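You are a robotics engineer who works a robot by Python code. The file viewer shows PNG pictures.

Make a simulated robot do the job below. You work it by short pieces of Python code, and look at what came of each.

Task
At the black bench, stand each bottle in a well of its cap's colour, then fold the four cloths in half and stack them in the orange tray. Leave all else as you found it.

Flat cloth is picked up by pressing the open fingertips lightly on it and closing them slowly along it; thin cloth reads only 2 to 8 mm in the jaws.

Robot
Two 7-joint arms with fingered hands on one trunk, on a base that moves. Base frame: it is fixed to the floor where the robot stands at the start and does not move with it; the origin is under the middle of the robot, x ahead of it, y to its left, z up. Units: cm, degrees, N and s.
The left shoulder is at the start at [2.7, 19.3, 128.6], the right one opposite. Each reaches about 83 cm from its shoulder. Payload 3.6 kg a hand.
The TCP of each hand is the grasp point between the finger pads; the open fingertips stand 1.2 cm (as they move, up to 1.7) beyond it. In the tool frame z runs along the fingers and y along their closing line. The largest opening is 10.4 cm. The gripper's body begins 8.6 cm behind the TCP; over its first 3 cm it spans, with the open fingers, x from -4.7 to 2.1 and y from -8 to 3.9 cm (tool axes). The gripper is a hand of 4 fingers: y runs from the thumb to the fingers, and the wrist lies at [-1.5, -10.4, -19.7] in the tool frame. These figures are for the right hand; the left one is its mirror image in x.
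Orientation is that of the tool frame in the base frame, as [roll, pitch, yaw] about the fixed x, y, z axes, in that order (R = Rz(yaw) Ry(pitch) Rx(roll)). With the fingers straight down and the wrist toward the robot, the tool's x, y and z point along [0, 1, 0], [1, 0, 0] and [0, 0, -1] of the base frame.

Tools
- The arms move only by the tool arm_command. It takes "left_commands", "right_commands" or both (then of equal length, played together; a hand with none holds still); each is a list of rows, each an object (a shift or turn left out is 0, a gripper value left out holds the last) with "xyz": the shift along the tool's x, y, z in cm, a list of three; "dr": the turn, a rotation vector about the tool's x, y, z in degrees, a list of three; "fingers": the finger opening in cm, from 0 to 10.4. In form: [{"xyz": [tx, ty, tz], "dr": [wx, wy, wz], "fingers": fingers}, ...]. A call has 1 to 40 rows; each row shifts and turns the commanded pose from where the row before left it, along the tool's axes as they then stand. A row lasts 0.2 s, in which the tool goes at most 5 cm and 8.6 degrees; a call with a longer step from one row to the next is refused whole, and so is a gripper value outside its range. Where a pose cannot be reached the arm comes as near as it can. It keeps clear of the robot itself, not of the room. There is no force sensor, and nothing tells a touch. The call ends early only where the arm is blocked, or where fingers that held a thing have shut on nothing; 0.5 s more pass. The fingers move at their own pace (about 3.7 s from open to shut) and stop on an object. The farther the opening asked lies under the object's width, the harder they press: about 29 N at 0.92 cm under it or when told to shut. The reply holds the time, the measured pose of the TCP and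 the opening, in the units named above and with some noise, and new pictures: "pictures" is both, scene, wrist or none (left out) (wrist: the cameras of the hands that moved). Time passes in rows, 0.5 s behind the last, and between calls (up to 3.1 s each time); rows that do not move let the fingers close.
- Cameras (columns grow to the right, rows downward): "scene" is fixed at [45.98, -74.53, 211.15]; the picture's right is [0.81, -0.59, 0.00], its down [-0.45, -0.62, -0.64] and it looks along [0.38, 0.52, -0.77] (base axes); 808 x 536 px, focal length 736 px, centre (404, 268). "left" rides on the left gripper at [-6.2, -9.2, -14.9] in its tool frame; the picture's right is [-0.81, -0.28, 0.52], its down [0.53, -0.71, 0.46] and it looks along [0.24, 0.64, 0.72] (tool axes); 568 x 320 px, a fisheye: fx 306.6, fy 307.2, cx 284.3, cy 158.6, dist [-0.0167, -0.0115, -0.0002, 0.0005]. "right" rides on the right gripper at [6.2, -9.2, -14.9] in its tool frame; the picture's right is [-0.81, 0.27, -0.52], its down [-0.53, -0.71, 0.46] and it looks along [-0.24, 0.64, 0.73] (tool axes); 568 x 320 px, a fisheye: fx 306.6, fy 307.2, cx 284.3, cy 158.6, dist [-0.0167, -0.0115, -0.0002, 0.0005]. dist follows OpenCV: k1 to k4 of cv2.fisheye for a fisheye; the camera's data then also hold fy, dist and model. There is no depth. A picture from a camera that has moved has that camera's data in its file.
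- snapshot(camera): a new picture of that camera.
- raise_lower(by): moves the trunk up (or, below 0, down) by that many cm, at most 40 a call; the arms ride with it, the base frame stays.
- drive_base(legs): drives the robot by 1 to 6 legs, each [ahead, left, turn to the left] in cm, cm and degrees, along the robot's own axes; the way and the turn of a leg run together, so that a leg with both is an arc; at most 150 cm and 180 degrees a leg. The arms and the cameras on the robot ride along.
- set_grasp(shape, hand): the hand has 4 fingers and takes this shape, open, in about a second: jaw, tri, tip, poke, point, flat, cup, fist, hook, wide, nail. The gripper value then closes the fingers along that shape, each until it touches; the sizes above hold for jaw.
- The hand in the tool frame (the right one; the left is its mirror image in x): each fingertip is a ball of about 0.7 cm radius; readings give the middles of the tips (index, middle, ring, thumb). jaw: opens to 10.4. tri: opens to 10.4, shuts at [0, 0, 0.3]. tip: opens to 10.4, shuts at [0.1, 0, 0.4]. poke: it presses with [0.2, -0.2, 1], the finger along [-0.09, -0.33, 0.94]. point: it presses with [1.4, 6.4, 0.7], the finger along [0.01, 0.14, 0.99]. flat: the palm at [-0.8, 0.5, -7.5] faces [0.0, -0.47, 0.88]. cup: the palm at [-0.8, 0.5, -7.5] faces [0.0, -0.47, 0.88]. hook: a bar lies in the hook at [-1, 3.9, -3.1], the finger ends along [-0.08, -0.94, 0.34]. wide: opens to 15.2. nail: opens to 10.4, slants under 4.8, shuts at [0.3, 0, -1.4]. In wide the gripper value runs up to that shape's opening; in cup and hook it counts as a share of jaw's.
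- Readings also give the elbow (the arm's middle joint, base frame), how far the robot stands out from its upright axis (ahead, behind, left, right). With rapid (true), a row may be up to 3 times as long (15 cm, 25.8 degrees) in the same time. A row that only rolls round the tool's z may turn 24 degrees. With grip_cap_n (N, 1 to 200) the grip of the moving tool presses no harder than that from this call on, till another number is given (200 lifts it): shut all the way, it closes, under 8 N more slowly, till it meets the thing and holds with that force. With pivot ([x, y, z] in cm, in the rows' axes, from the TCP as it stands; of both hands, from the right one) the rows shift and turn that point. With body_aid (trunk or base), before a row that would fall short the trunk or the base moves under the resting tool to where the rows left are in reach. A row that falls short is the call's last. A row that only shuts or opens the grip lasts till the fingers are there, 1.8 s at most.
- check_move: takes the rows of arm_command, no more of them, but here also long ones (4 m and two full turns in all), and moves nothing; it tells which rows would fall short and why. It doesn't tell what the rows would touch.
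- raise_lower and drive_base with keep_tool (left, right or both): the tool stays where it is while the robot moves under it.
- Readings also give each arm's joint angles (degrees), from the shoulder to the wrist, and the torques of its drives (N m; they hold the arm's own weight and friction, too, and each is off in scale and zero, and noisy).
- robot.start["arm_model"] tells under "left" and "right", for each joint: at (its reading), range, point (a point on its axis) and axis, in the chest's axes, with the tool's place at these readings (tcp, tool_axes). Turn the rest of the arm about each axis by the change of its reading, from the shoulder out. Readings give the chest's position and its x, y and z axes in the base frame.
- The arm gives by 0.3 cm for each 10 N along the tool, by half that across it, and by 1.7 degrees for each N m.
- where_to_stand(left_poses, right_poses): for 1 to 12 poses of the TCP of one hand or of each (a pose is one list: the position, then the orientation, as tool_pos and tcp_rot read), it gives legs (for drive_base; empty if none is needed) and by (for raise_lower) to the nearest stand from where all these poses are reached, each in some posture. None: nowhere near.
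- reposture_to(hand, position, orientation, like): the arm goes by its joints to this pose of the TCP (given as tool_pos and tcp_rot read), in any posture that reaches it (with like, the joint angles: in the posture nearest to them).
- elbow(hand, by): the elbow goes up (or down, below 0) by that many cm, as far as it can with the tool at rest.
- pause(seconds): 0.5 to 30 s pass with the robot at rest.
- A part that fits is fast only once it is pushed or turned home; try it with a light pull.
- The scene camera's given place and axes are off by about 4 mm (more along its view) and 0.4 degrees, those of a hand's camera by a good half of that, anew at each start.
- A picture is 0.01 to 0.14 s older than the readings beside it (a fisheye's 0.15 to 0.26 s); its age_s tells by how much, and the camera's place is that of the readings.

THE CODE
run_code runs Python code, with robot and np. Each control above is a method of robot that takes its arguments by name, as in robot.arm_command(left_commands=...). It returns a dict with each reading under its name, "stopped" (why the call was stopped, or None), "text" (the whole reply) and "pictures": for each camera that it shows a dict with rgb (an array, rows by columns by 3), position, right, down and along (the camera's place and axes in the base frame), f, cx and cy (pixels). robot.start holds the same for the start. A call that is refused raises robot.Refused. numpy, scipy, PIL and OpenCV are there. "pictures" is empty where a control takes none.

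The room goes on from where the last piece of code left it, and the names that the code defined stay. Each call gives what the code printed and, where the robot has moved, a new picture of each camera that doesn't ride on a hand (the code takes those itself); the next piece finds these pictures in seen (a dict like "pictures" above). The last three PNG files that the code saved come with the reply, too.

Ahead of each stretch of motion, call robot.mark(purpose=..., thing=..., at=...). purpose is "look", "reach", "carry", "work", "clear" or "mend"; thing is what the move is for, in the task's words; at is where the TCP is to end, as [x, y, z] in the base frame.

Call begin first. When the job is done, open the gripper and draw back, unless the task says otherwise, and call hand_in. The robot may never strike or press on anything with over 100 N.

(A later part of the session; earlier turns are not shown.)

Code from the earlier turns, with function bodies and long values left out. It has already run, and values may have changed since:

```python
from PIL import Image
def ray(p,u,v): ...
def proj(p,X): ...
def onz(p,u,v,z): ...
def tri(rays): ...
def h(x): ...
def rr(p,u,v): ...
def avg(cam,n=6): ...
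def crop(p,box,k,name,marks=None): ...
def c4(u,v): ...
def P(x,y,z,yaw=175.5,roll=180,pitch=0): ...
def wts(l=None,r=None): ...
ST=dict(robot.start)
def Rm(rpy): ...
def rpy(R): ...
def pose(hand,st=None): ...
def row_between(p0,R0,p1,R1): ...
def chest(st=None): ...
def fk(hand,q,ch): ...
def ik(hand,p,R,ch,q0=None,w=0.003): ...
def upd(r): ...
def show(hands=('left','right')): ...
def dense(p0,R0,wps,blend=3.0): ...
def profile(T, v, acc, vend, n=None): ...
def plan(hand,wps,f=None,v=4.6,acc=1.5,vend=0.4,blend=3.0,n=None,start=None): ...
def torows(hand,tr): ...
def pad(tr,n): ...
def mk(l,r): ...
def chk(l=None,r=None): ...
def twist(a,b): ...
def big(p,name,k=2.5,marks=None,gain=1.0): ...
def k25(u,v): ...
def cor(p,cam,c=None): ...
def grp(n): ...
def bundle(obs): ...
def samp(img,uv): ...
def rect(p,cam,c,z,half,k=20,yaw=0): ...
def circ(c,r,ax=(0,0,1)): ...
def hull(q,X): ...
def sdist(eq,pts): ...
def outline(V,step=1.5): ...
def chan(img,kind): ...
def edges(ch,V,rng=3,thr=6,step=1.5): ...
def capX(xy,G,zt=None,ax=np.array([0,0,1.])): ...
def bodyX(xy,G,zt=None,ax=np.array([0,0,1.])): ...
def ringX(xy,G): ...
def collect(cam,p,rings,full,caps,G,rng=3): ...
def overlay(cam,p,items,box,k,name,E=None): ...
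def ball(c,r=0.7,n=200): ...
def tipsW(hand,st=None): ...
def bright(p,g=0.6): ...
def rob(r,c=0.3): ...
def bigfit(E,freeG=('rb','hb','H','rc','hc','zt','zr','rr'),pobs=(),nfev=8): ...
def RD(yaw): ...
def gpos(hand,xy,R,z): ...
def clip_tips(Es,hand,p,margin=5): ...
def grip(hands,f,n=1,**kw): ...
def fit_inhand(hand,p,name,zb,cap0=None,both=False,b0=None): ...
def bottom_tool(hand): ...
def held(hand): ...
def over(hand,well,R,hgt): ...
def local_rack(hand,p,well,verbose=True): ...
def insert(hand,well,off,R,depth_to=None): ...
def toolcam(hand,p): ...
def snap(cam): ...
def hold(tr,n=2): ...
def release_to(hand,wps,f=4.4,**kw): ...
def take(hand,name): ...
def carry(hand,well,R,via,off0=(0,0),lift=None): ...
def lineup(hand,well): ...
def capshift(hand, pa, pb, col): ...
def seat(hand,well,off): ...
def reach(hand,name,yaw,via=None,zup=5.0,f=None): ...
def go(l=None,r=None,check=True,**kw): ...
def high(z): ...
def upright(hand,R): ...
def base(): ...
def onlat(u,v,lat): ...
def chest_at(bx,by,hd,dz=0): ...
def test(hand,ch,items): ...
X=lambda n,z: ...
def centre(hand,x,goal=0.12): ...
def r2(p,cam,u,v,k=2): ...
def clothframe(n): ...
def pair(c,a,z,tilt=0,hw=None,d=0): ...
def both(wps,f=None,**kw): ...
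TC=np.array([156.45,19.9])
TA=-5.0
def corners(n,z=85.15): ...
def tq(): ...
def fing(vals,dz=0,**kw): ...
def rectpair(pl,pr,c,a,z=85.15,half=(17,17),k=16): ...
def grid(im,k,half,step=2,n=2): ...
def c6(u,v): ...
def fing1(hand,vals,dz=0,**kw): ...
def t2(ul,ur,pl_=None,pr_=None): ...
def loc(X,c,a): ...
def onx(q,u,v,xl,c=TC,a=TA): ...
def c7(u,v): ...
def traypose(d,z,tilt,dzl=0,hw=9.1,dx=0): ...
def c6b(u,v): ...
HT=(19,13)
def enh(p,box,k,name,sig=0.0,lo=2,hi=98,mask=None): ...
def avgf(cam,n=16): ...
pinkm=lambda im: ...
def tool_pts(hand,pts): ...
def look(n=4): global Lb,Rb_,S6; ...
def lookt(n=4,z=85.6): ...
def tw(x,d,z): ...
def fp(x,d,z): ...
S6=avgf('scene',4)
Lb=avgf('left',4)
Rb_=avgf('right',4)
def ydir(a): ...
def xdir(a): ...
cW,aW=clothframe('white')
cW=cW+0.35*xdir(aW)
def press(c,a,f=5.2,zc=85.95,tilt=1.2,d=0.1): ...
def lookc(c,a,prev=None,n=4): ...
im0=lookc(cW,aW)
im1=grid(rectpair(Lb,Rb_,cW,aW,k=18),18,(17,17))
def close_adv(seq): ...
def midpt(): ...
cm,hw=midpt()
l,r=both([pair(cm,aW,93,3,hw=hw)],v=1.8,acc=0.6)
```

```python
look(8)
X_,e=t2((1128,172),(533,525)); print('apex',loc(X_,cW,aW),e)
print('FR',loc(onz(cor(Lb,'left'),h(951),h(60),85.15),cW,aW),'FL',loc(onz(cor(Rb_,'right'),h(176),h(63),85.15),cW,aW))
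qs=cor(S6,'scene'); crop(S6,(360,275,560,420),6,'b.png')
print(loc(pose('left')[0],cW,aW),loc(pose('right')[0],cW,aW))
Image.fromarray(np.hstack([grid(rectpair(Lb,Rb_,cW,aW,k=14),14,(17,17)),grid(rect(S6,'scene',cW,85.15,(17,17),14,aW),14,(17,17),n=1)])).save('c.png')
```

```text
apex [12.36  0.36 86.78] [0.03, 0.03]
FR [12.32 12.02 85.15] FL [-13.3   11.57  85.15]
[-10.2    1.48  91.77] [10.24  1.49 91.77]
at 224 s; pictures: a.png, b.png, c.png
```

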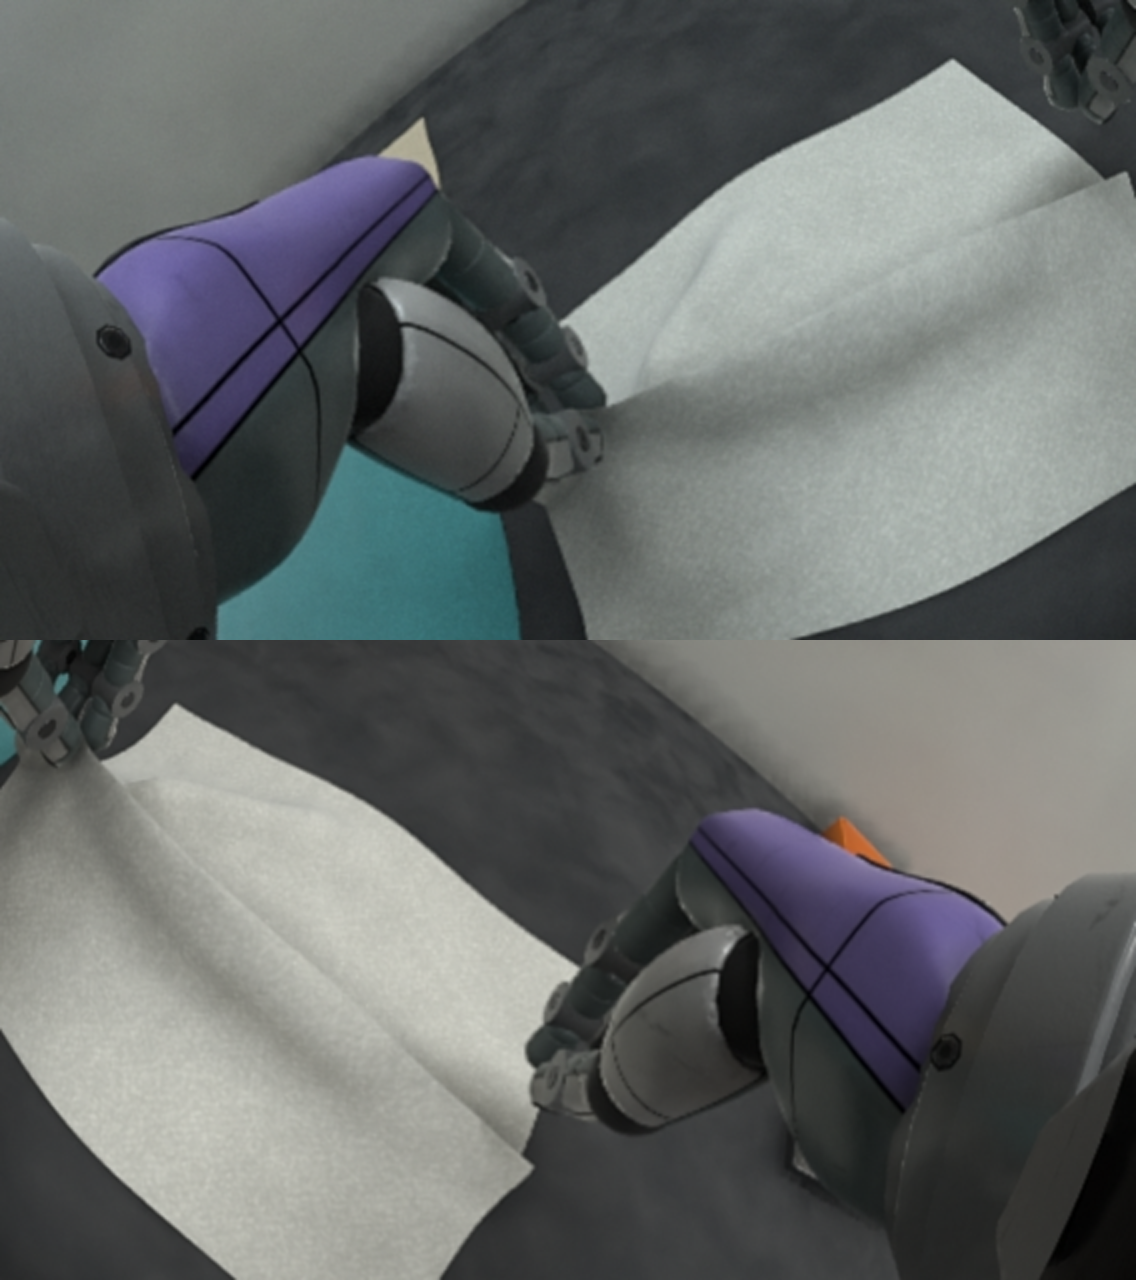

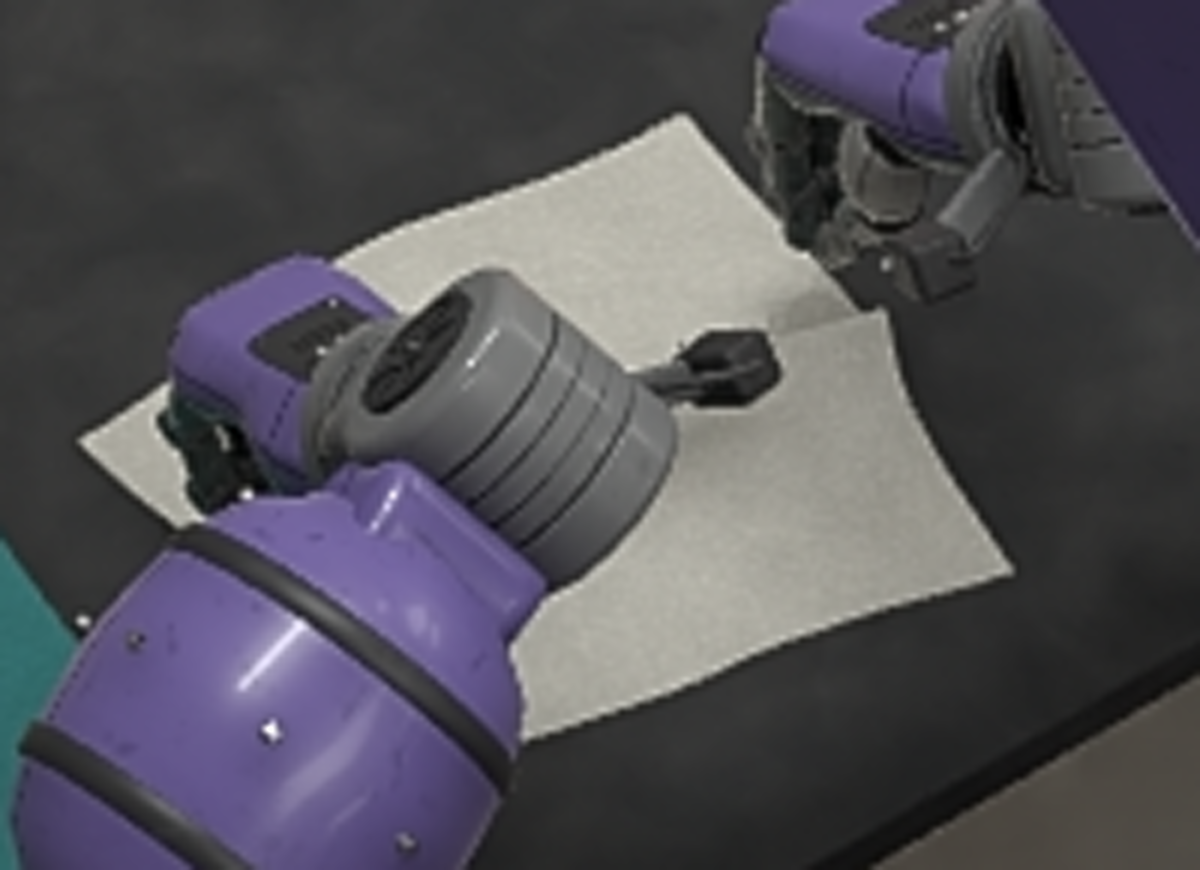

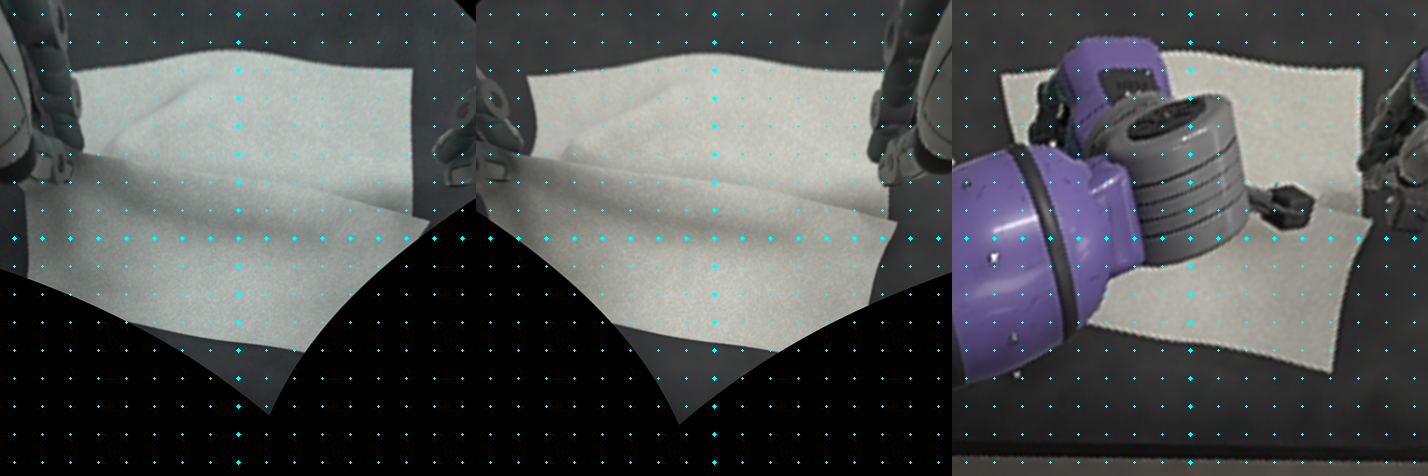

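```python
def cw(c,a,x,d,z): return np.r_[np.array(c[:2])+x*xdir(a)+d*ydir(a),z]
R=pair(cW,aW,0,1.2)[1][1]; p,R0_=pose('right')
robot.mark(purpose='mend',thing='white cloth',at=cw(cW,aW,9.2,-0.9,86.3).tolist())
tr=[[p,R0_,3.8]]+[[cw(cW,aW,9.2,0.9,z),R,None] for z in(90.3,88.5,87.2,86.6,86.33)]
go(r=tr,check=False); tq(); look(3); a1=np.array(Image.open('a.png'))
y=ydir(aW); R=pose('right')[1]
rows=[dict(xyz=[float(t) for t in R.T@np.r_[-y*a,0]],fingers=f) for f,a in[(3.3,.25),(2.8,.25),(2.3,.25),(1.8,.25)]]
o=upd(robot.arm_command(right_commands=rows)); tq(); print([loc(t,cW,aW) for t in tipsW('right')])
Image.fromarray(a1).save('b.png'); look(3)
```

```text
right rows 6 err [-0.01 -0.    0.01] 0.1 w 3.55
  left z 91.79 tq [12.42, 2.35, 5.77, 3.39, -0.57, 0.25, 0.1] tips [[-0.58, 0.9, 0.35], [1.16, 0.66, 0.36], [2.67, 0.4, 0.11], [-0.08, -0.31, 0.11]]
  right z 86.34 tq [11.3, 1.87, 6.03, 3.27, -0.79, 0.2, 0.19] tips [[0.6, 2.64, 0.46], [-1.12, 2.61, 0.46], [-2.83, 2.59, 0.01], [-0.03, -2.73, 0.29]]
  left z 91.78 tq [12.48, 2.43, 5.87, 3.4, -0.56, 0.24, 0.11] tips [[-0.58, 0.9, 0.35], [1.16, 0.66, 0.36], [2.67, 0.4, 0.11], [-0.08, -0.31, 0.11]]
  right z 86.37 tq [11.64, 2.2, 5.96, 3.18, -0.65, 0.09, 0.17] tips [[0.63, 1.18, 0.19], [-1.06, 1.62, 0.28], [-2.78, 1.4, -0.09], [0.09, -1.0, 0.07]]
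[array([ 8.53,  1.11, 86.21]), array([10.22,  1.56, 86.12]), array([11.94,  1.33, 86.48]), array([ 9.07, -1.07, 86.28])]
at 228 s; pictures: scene, b.png, a.png
```

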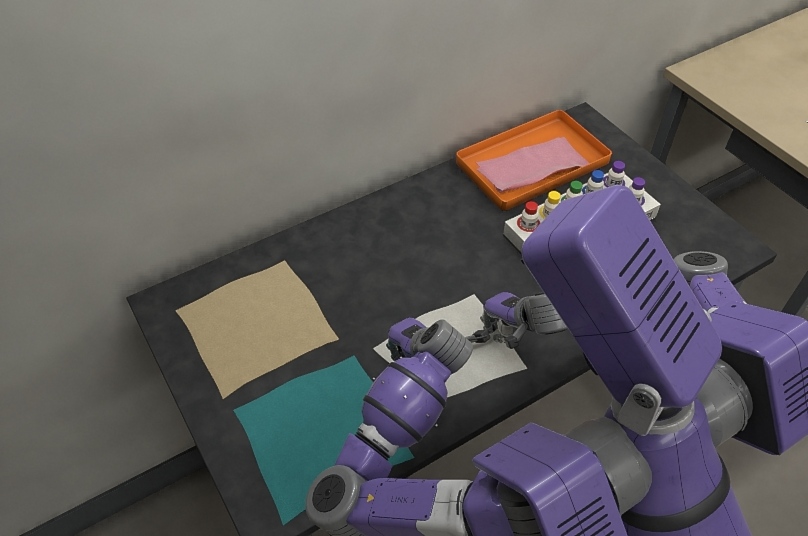

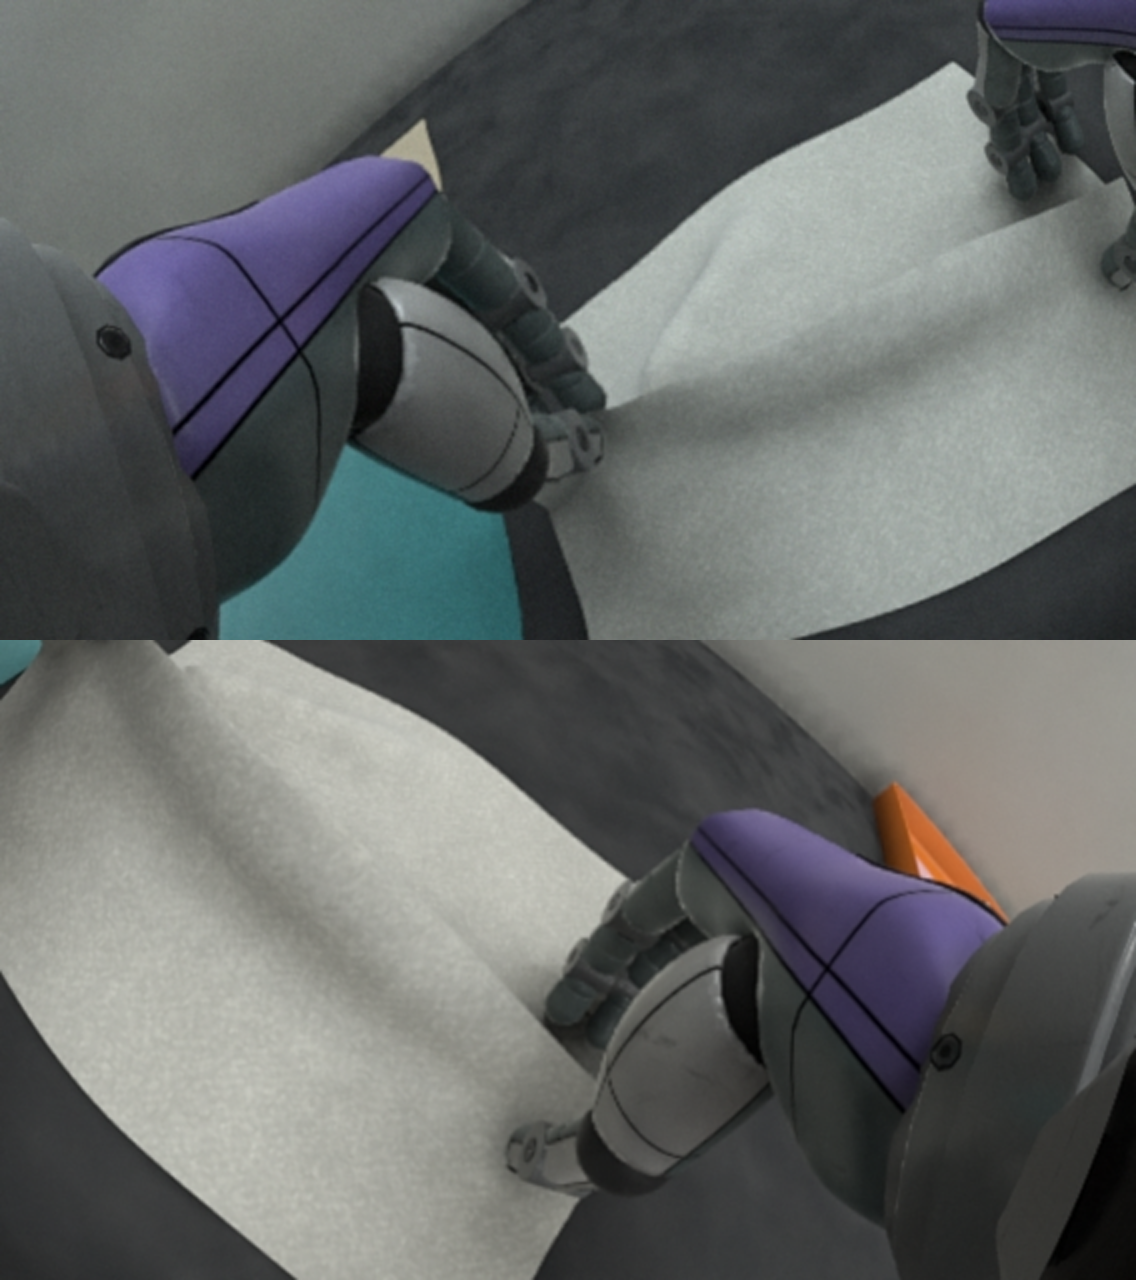

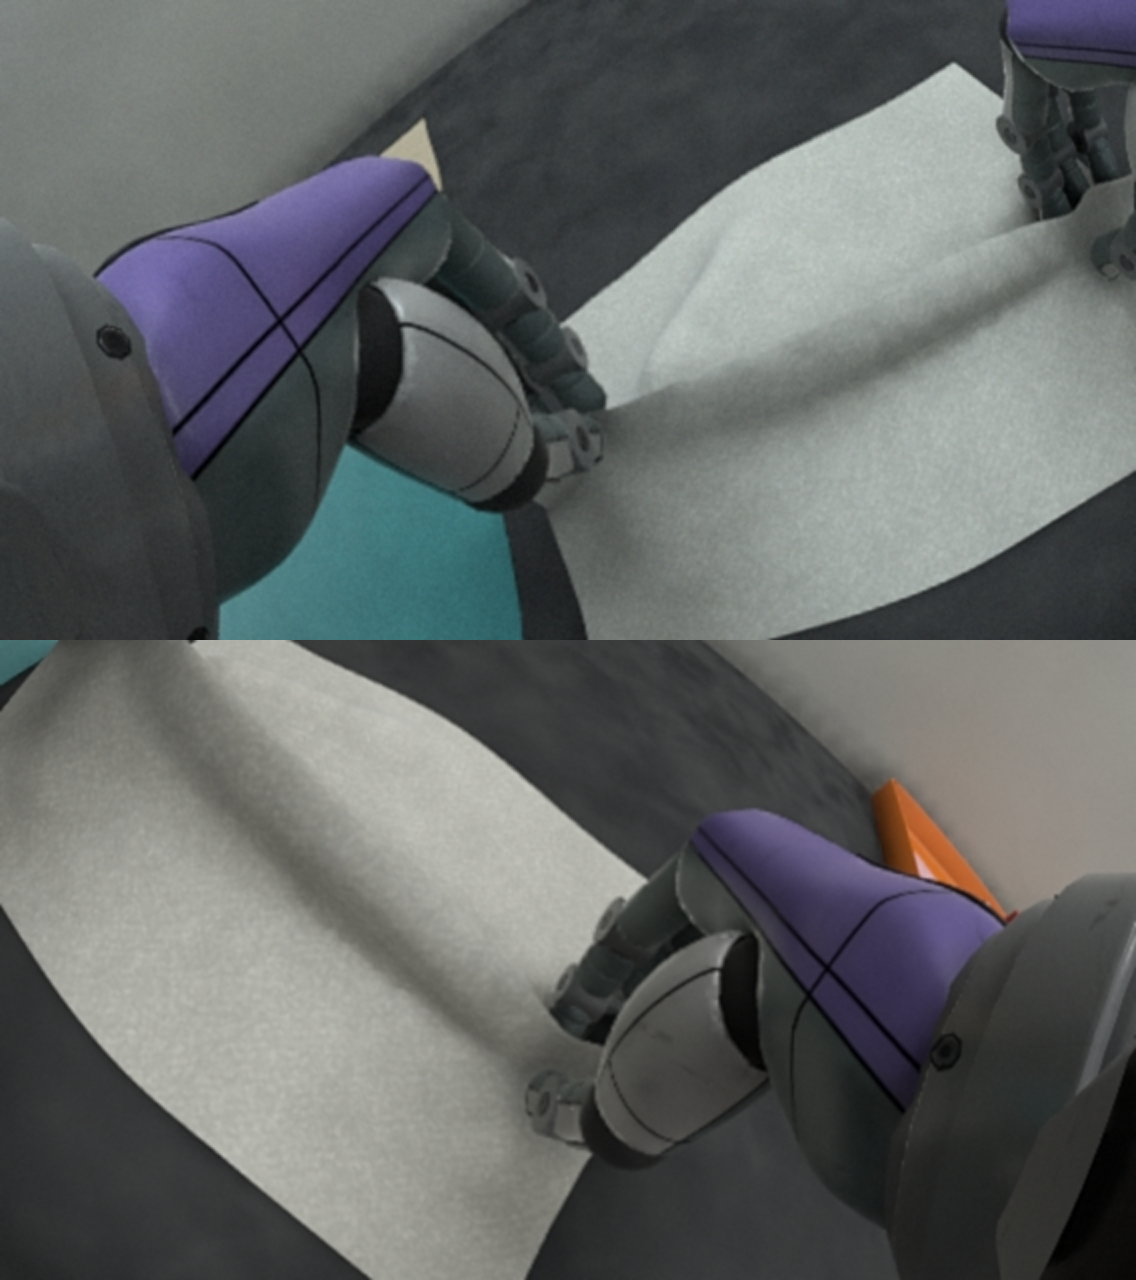

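```python
R=pose('right')[1]
rows=[dict(xyz=[float(t) for t in R.T@np.r_[-y*a,-dz]],fingers=f) for f,a,dz in[(1.3,.15,.15),(0,.15,0),(0,.1,0),(0,0,0),(0,0,0)]]
o=upd(robot.arm_command(right_commands=rows)); tq()
robot.mark(purpose='work',thing='white cloth',at=cw(cW,aW,0,1,103).tolist())
p,R=pose('right'); Rp=pair(cW,aW,92,2,hw=9.2,d=0.8)[1]
go(r=hold(plan('right',[(p+[0,0,2],R),Rp],v=1.5,acc=0.5),1)); tq(); look(3)
```

```text
left z 91.77 tq [12.73, 2.47, 5.78, 3.48, -0.59, 0.21, 0.09] tips [[-0.58, 0.9, 0.35], [1.16, 0.66, 0.36], [2.67, 0.4, 0.11], [-0.08, -0.31, 0.11]]
  right z 86.38 tq [9.2, 2.21, 4.41, 3.79, 0.03, -0.02, 0.15] tips [[0.63, 0.95, 0.29], [-1.11, 1.02, 0.29], [-2.77, 0.68, 0.0], [0.1, -0.29, -0.05]]
check: ['every row is in reach']
right rows 8 err [-0.04 -0.08 -0.23] 0.33 w 0.46
  left z 91.78 tq [12.54, 2.32, 5.87, 3.31, -0.56, 0.29, 0.1] tips [[-0.58, 0.9, 0.35], [1.16, 0.66, 0.36], [2.67, 0.4, 0.11], [-0.08, -0.31, 0.11]]
  right z 91.77 tq [12.25, 1.56, 6.49, 3.03, -0.72, 0.06, 0.17] tips [[0.66, 0.85, 0.4], [-0.99, 0.82, 0.31], [-2.75, 0.39, 0.04], [0.1, -0.23, 0.08]]
at 231 s; pictures: scene, a.png
```

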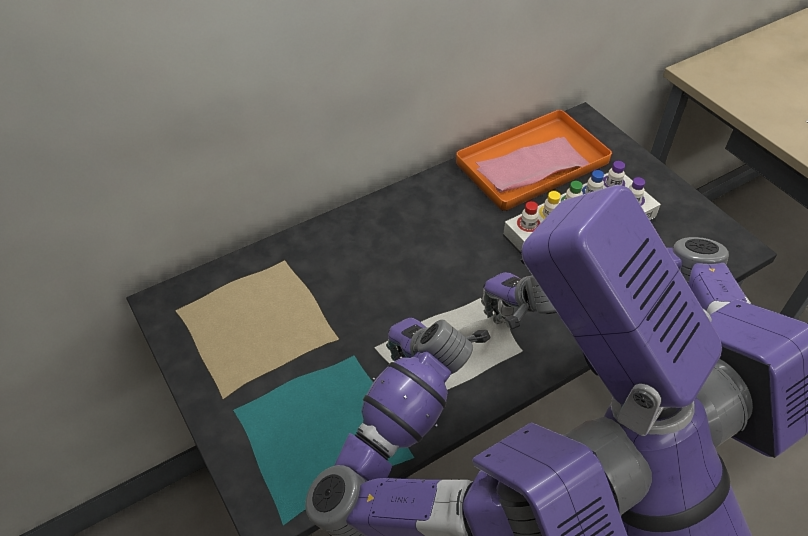

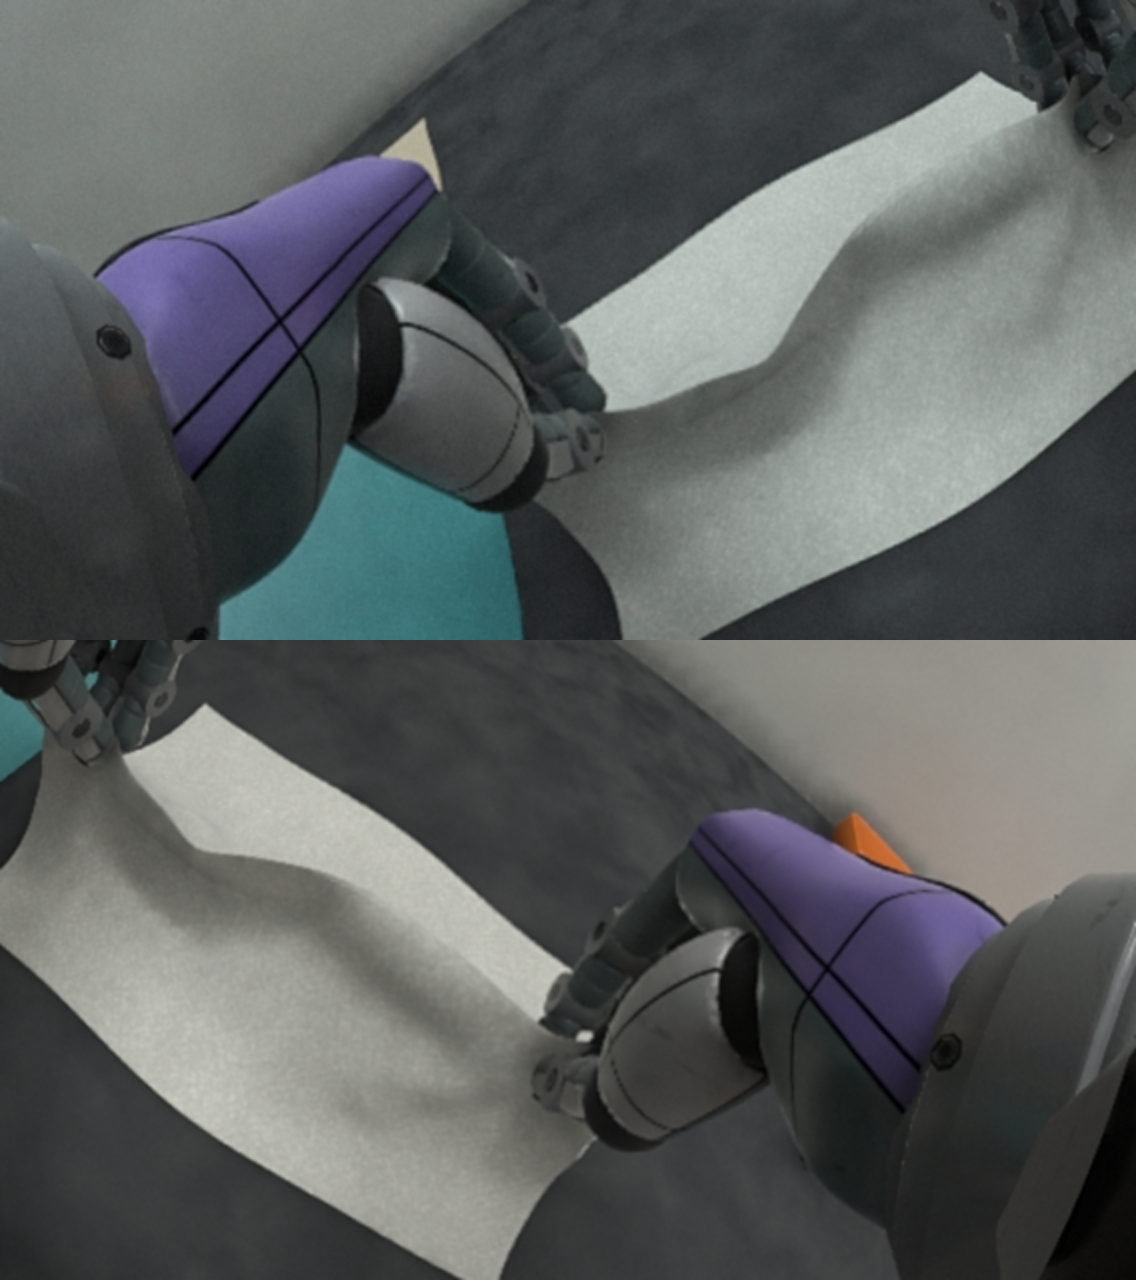

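```python
bo,bR=base(); hd=ST['robot x, y, heading'][2]
cm,hw=midpt(); HWW=10.2
c1=(bo+bR@np.array([60,0,0]))[:2]
l,r=both([pair(cm+0.5*ydir(aW),aW,99,4,hw=HWW),pair(c1,hd-90,104.5,6,hw=HWW)],v=2.6,acc=0.7,blend=3)
robot.mark(purpose='carry',thing='white cloth',at=[156,24,88])
go(hold(l,2),hold(r,2)); look(3); crop(S6,(360,200,560,360),6,'b.png')
```

```text
check: ['every row is in reach']
left rows 14 err [-0.01  0.04 -0.02] 0.3 w 0.34
right rows 14 err [-0.02 -0.02  0.04] 0.17 w 0.46
at 235 s; pictures: scene, a.png, b.png
```

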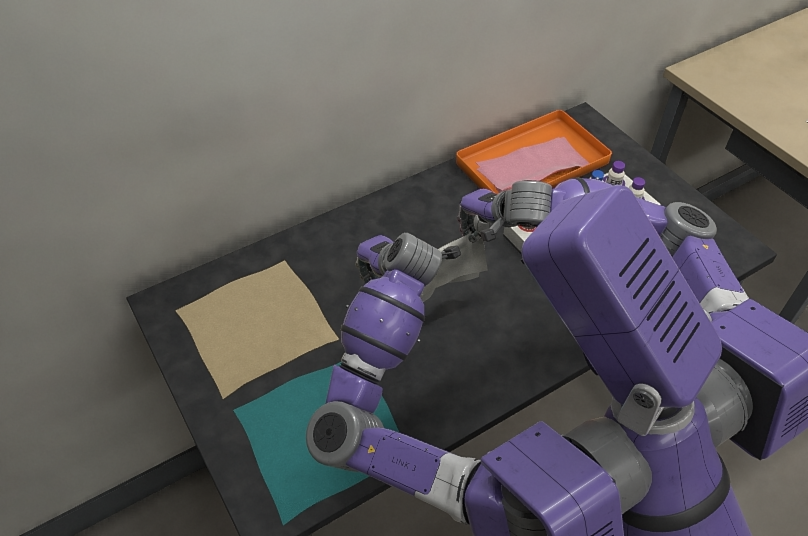

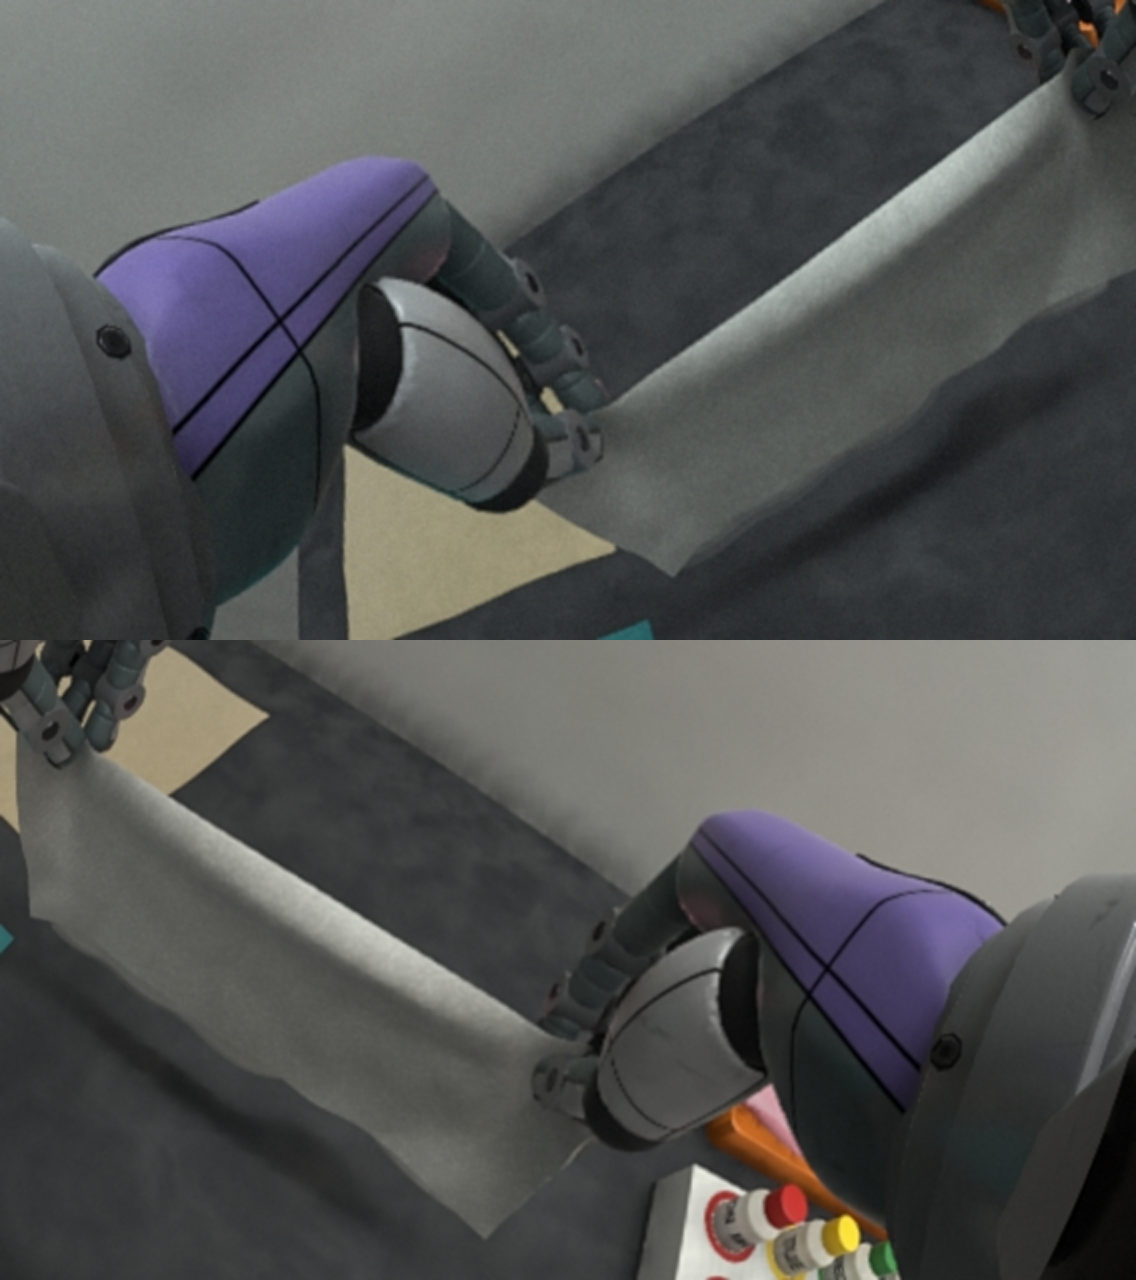

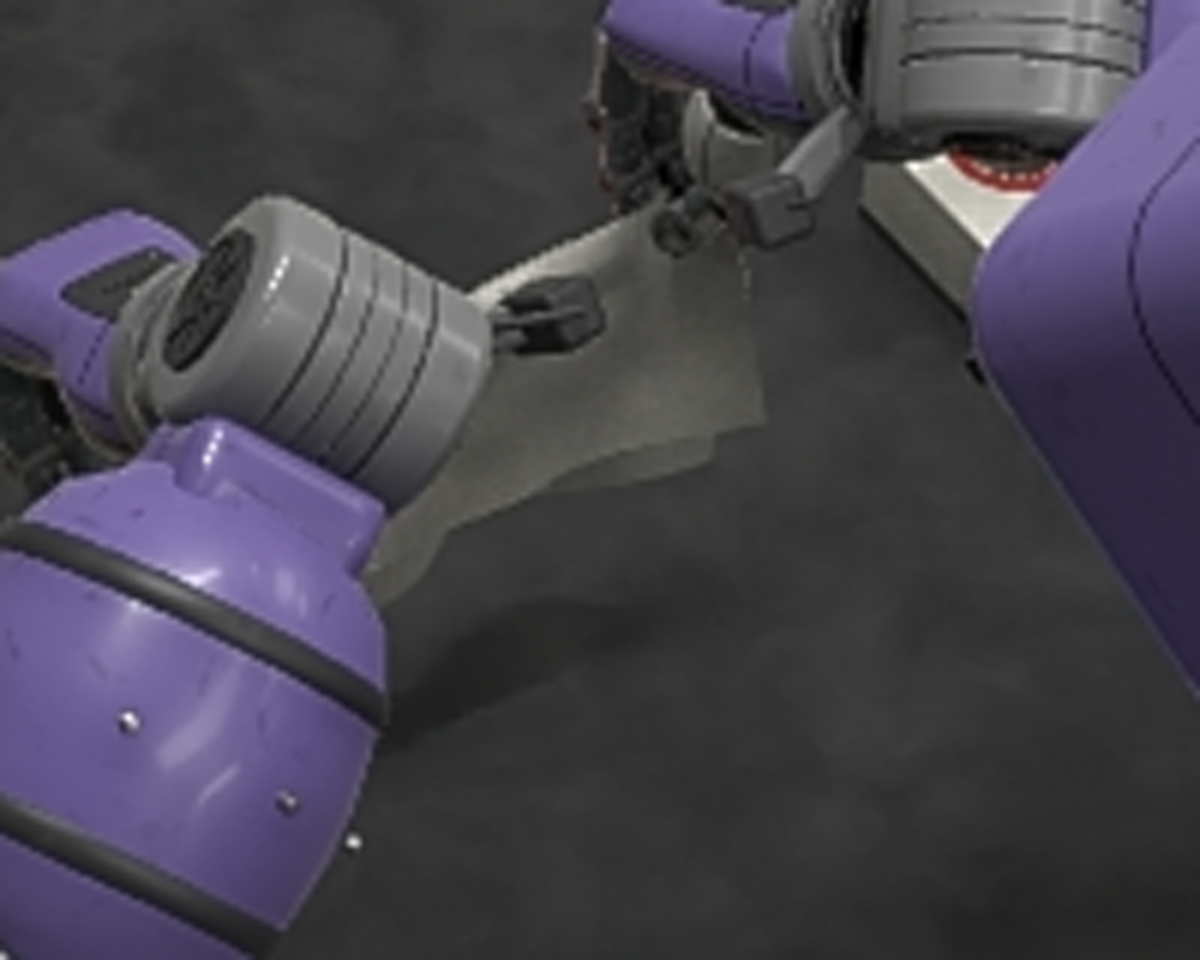

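```python
cm,hw=midpt(); a_=ST['robot x, y, heading'][2]-90
X_,e=t2((675,577),(30,275)); print('NL',loc(X_,cm,a_),e)
qs=cor(S6,'scene')
def cs(u,v,x0,y0,k): return (x0+(u+.5)/k-.5,y0+(v+.5)/k-.5)
X_,e=tri([r2(Rb_,'right',486,598),ray(qs,*cs(767,423,360,200,6))]); print('NR',loc(X_,cm,a_),e)
print('FR',[onx(qs,*cs(712,460,360,200,6),xl,cm,a_) for xl in(12,12.5,13,13.5)])
STAND_T=np.r_[TC-66.8*ydir(TA),85.0]; print(STAND_T)
b0=ST['robot x, y, heading']; mid_=[116,-44.2,85.3]
o=upd(robot.drive_base(legs=[twist(b0,mid_),twist(mid_,STAND_T)])); show()
```

```text
NL [-12.23  -1.6   93.72] [0.05, 0.05]
NR [13.23 -2.56 94.63] [0.09, 0.09]
FR [array([12.  , -1.24, 92.07]), array([12.5 , -0.67, 91.16]), array([13.  , -0.11, 90.26]), array([13.5 ,  0.46, 89.35])]
[150.63 -46.65  85.  ]
left [146.66, 13.94, 104.55] [173.9, -0.1, 175.1] w 0.34 q [92.0, 30.3, -51.6, 103.2, 36.8, -93.8, 50.8] el [121.7, -11.1, 110.0]
right [166.93, 12.2, 104.56] [173.9, 0.1, 175.3] w 0.46 q [102.7, 35.6, -66.6, 103.4, 44.9, -86.5, 59.5] el [189.8, -16.7, 114.7]
t 240.6 base [151.74, -46.61, 85.1] chest [152.22, -42.02, 120.49] [0.0752, 0.8979, -0.4336] [-42.8, 10.8] [64.0, 26.0, 41.0, 42.0]
at 241 s; pictures: scene
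```

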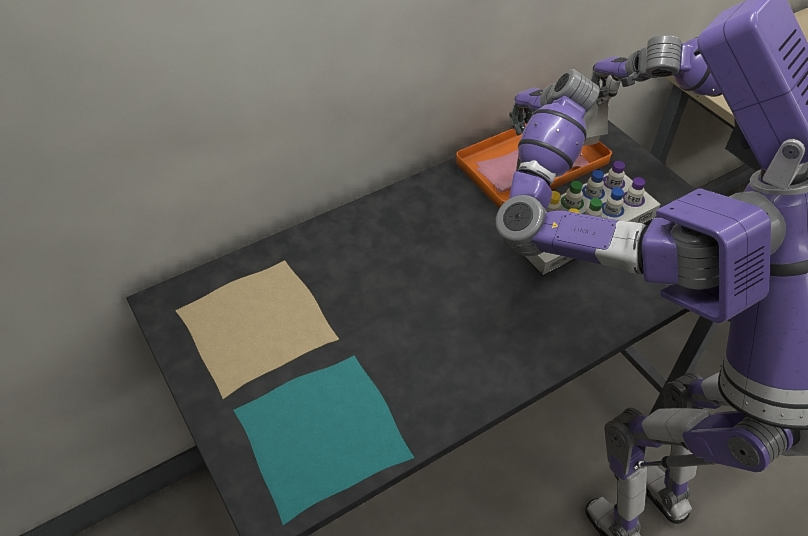

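```python
look(6); crop(bright(S6,0.8),(450,60,620,220),6,'b.png')
print(loc(pose('left')[0],TC,TA),loc(pose('right')[0],TC,TA),ST['left_gripper_width'],ST['right_gripper_width'])
```

```text
[ -9.23  -6.79 104.55] [ 11.11  -6.76 104.56] 0.34 0.46
at 241 s; pictures: a.png, b.png
```

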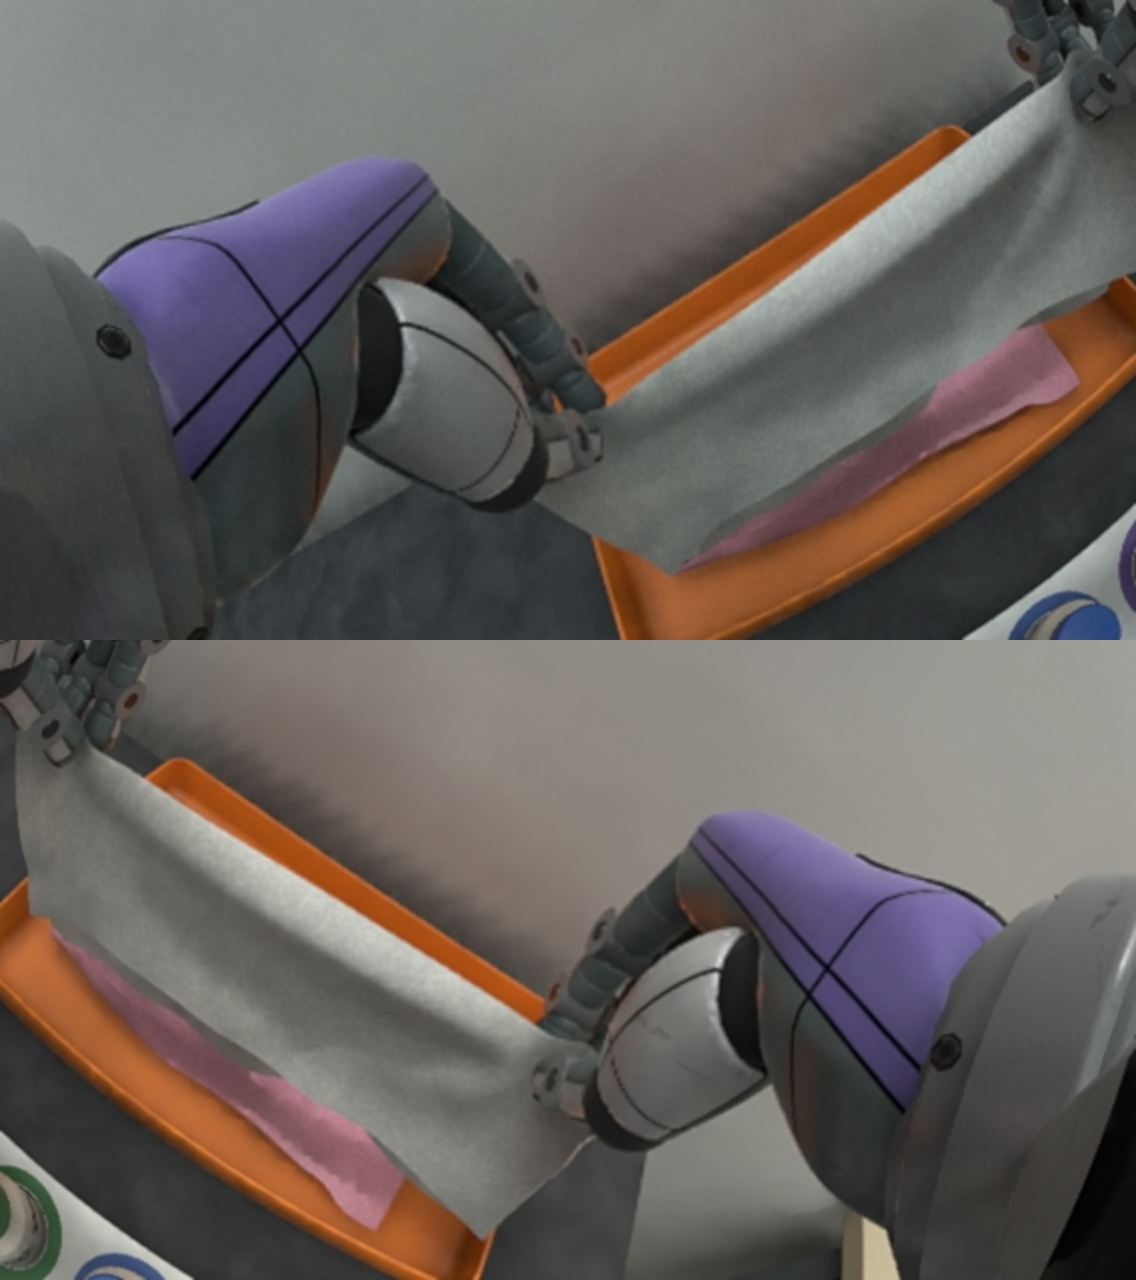

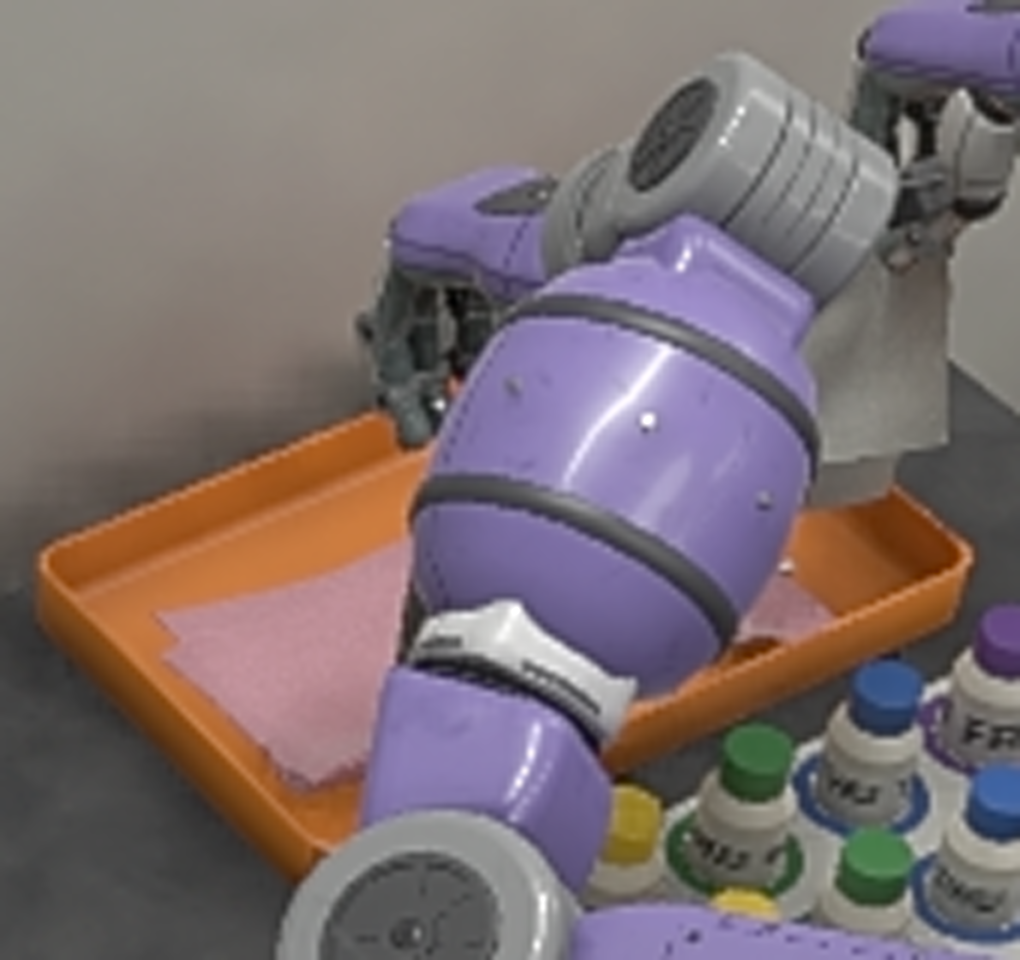

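```python
SA=TA-4.0; SC=tw(-0.6,-0.6,0)[:2]   # stack frame
def sp(d,z,tilt,dzr=0,hw=10.2,dx=-0.5,ddr=0):
    Lp,Rp=pair(SC+dx*xdir(SA),SA,z,tilt,hw=hw,d=d); return Lp,(Rp[0]+np.r_[ddr*ydir(SA),dzr],Rp[1])
d0=-5.6
l,r=both([sp(d0+0.3,101.2,5),sp(d0+2.0,99.5,4.5),sp(d0+2.3,97.2,4,dzr=-0.3)],v=1.4,acc=0.5,blend=1)
go(hold(l,2),hold(r,2))
def looks(n=5,z=86.0):
    look(n); crop(bright(S6,0.8),(450,70,620,220),6,'b.png')
    Image.fromarray(grid(rectpair(Lb,Rb_,SC,SA,z=z,half=HT,k=20),20,HT)).save('c.png')
looks()
```

```text
check: ['every row is in reach']
left rows 11 err [ 0.06  0.03 -0.06] 0.22 w 0.34
right rows 11 err [ 0.05  0.02 -0.03] 0.37 w 0.46
at 244 s; pictures: scene, a.png, b.png, c.png
```

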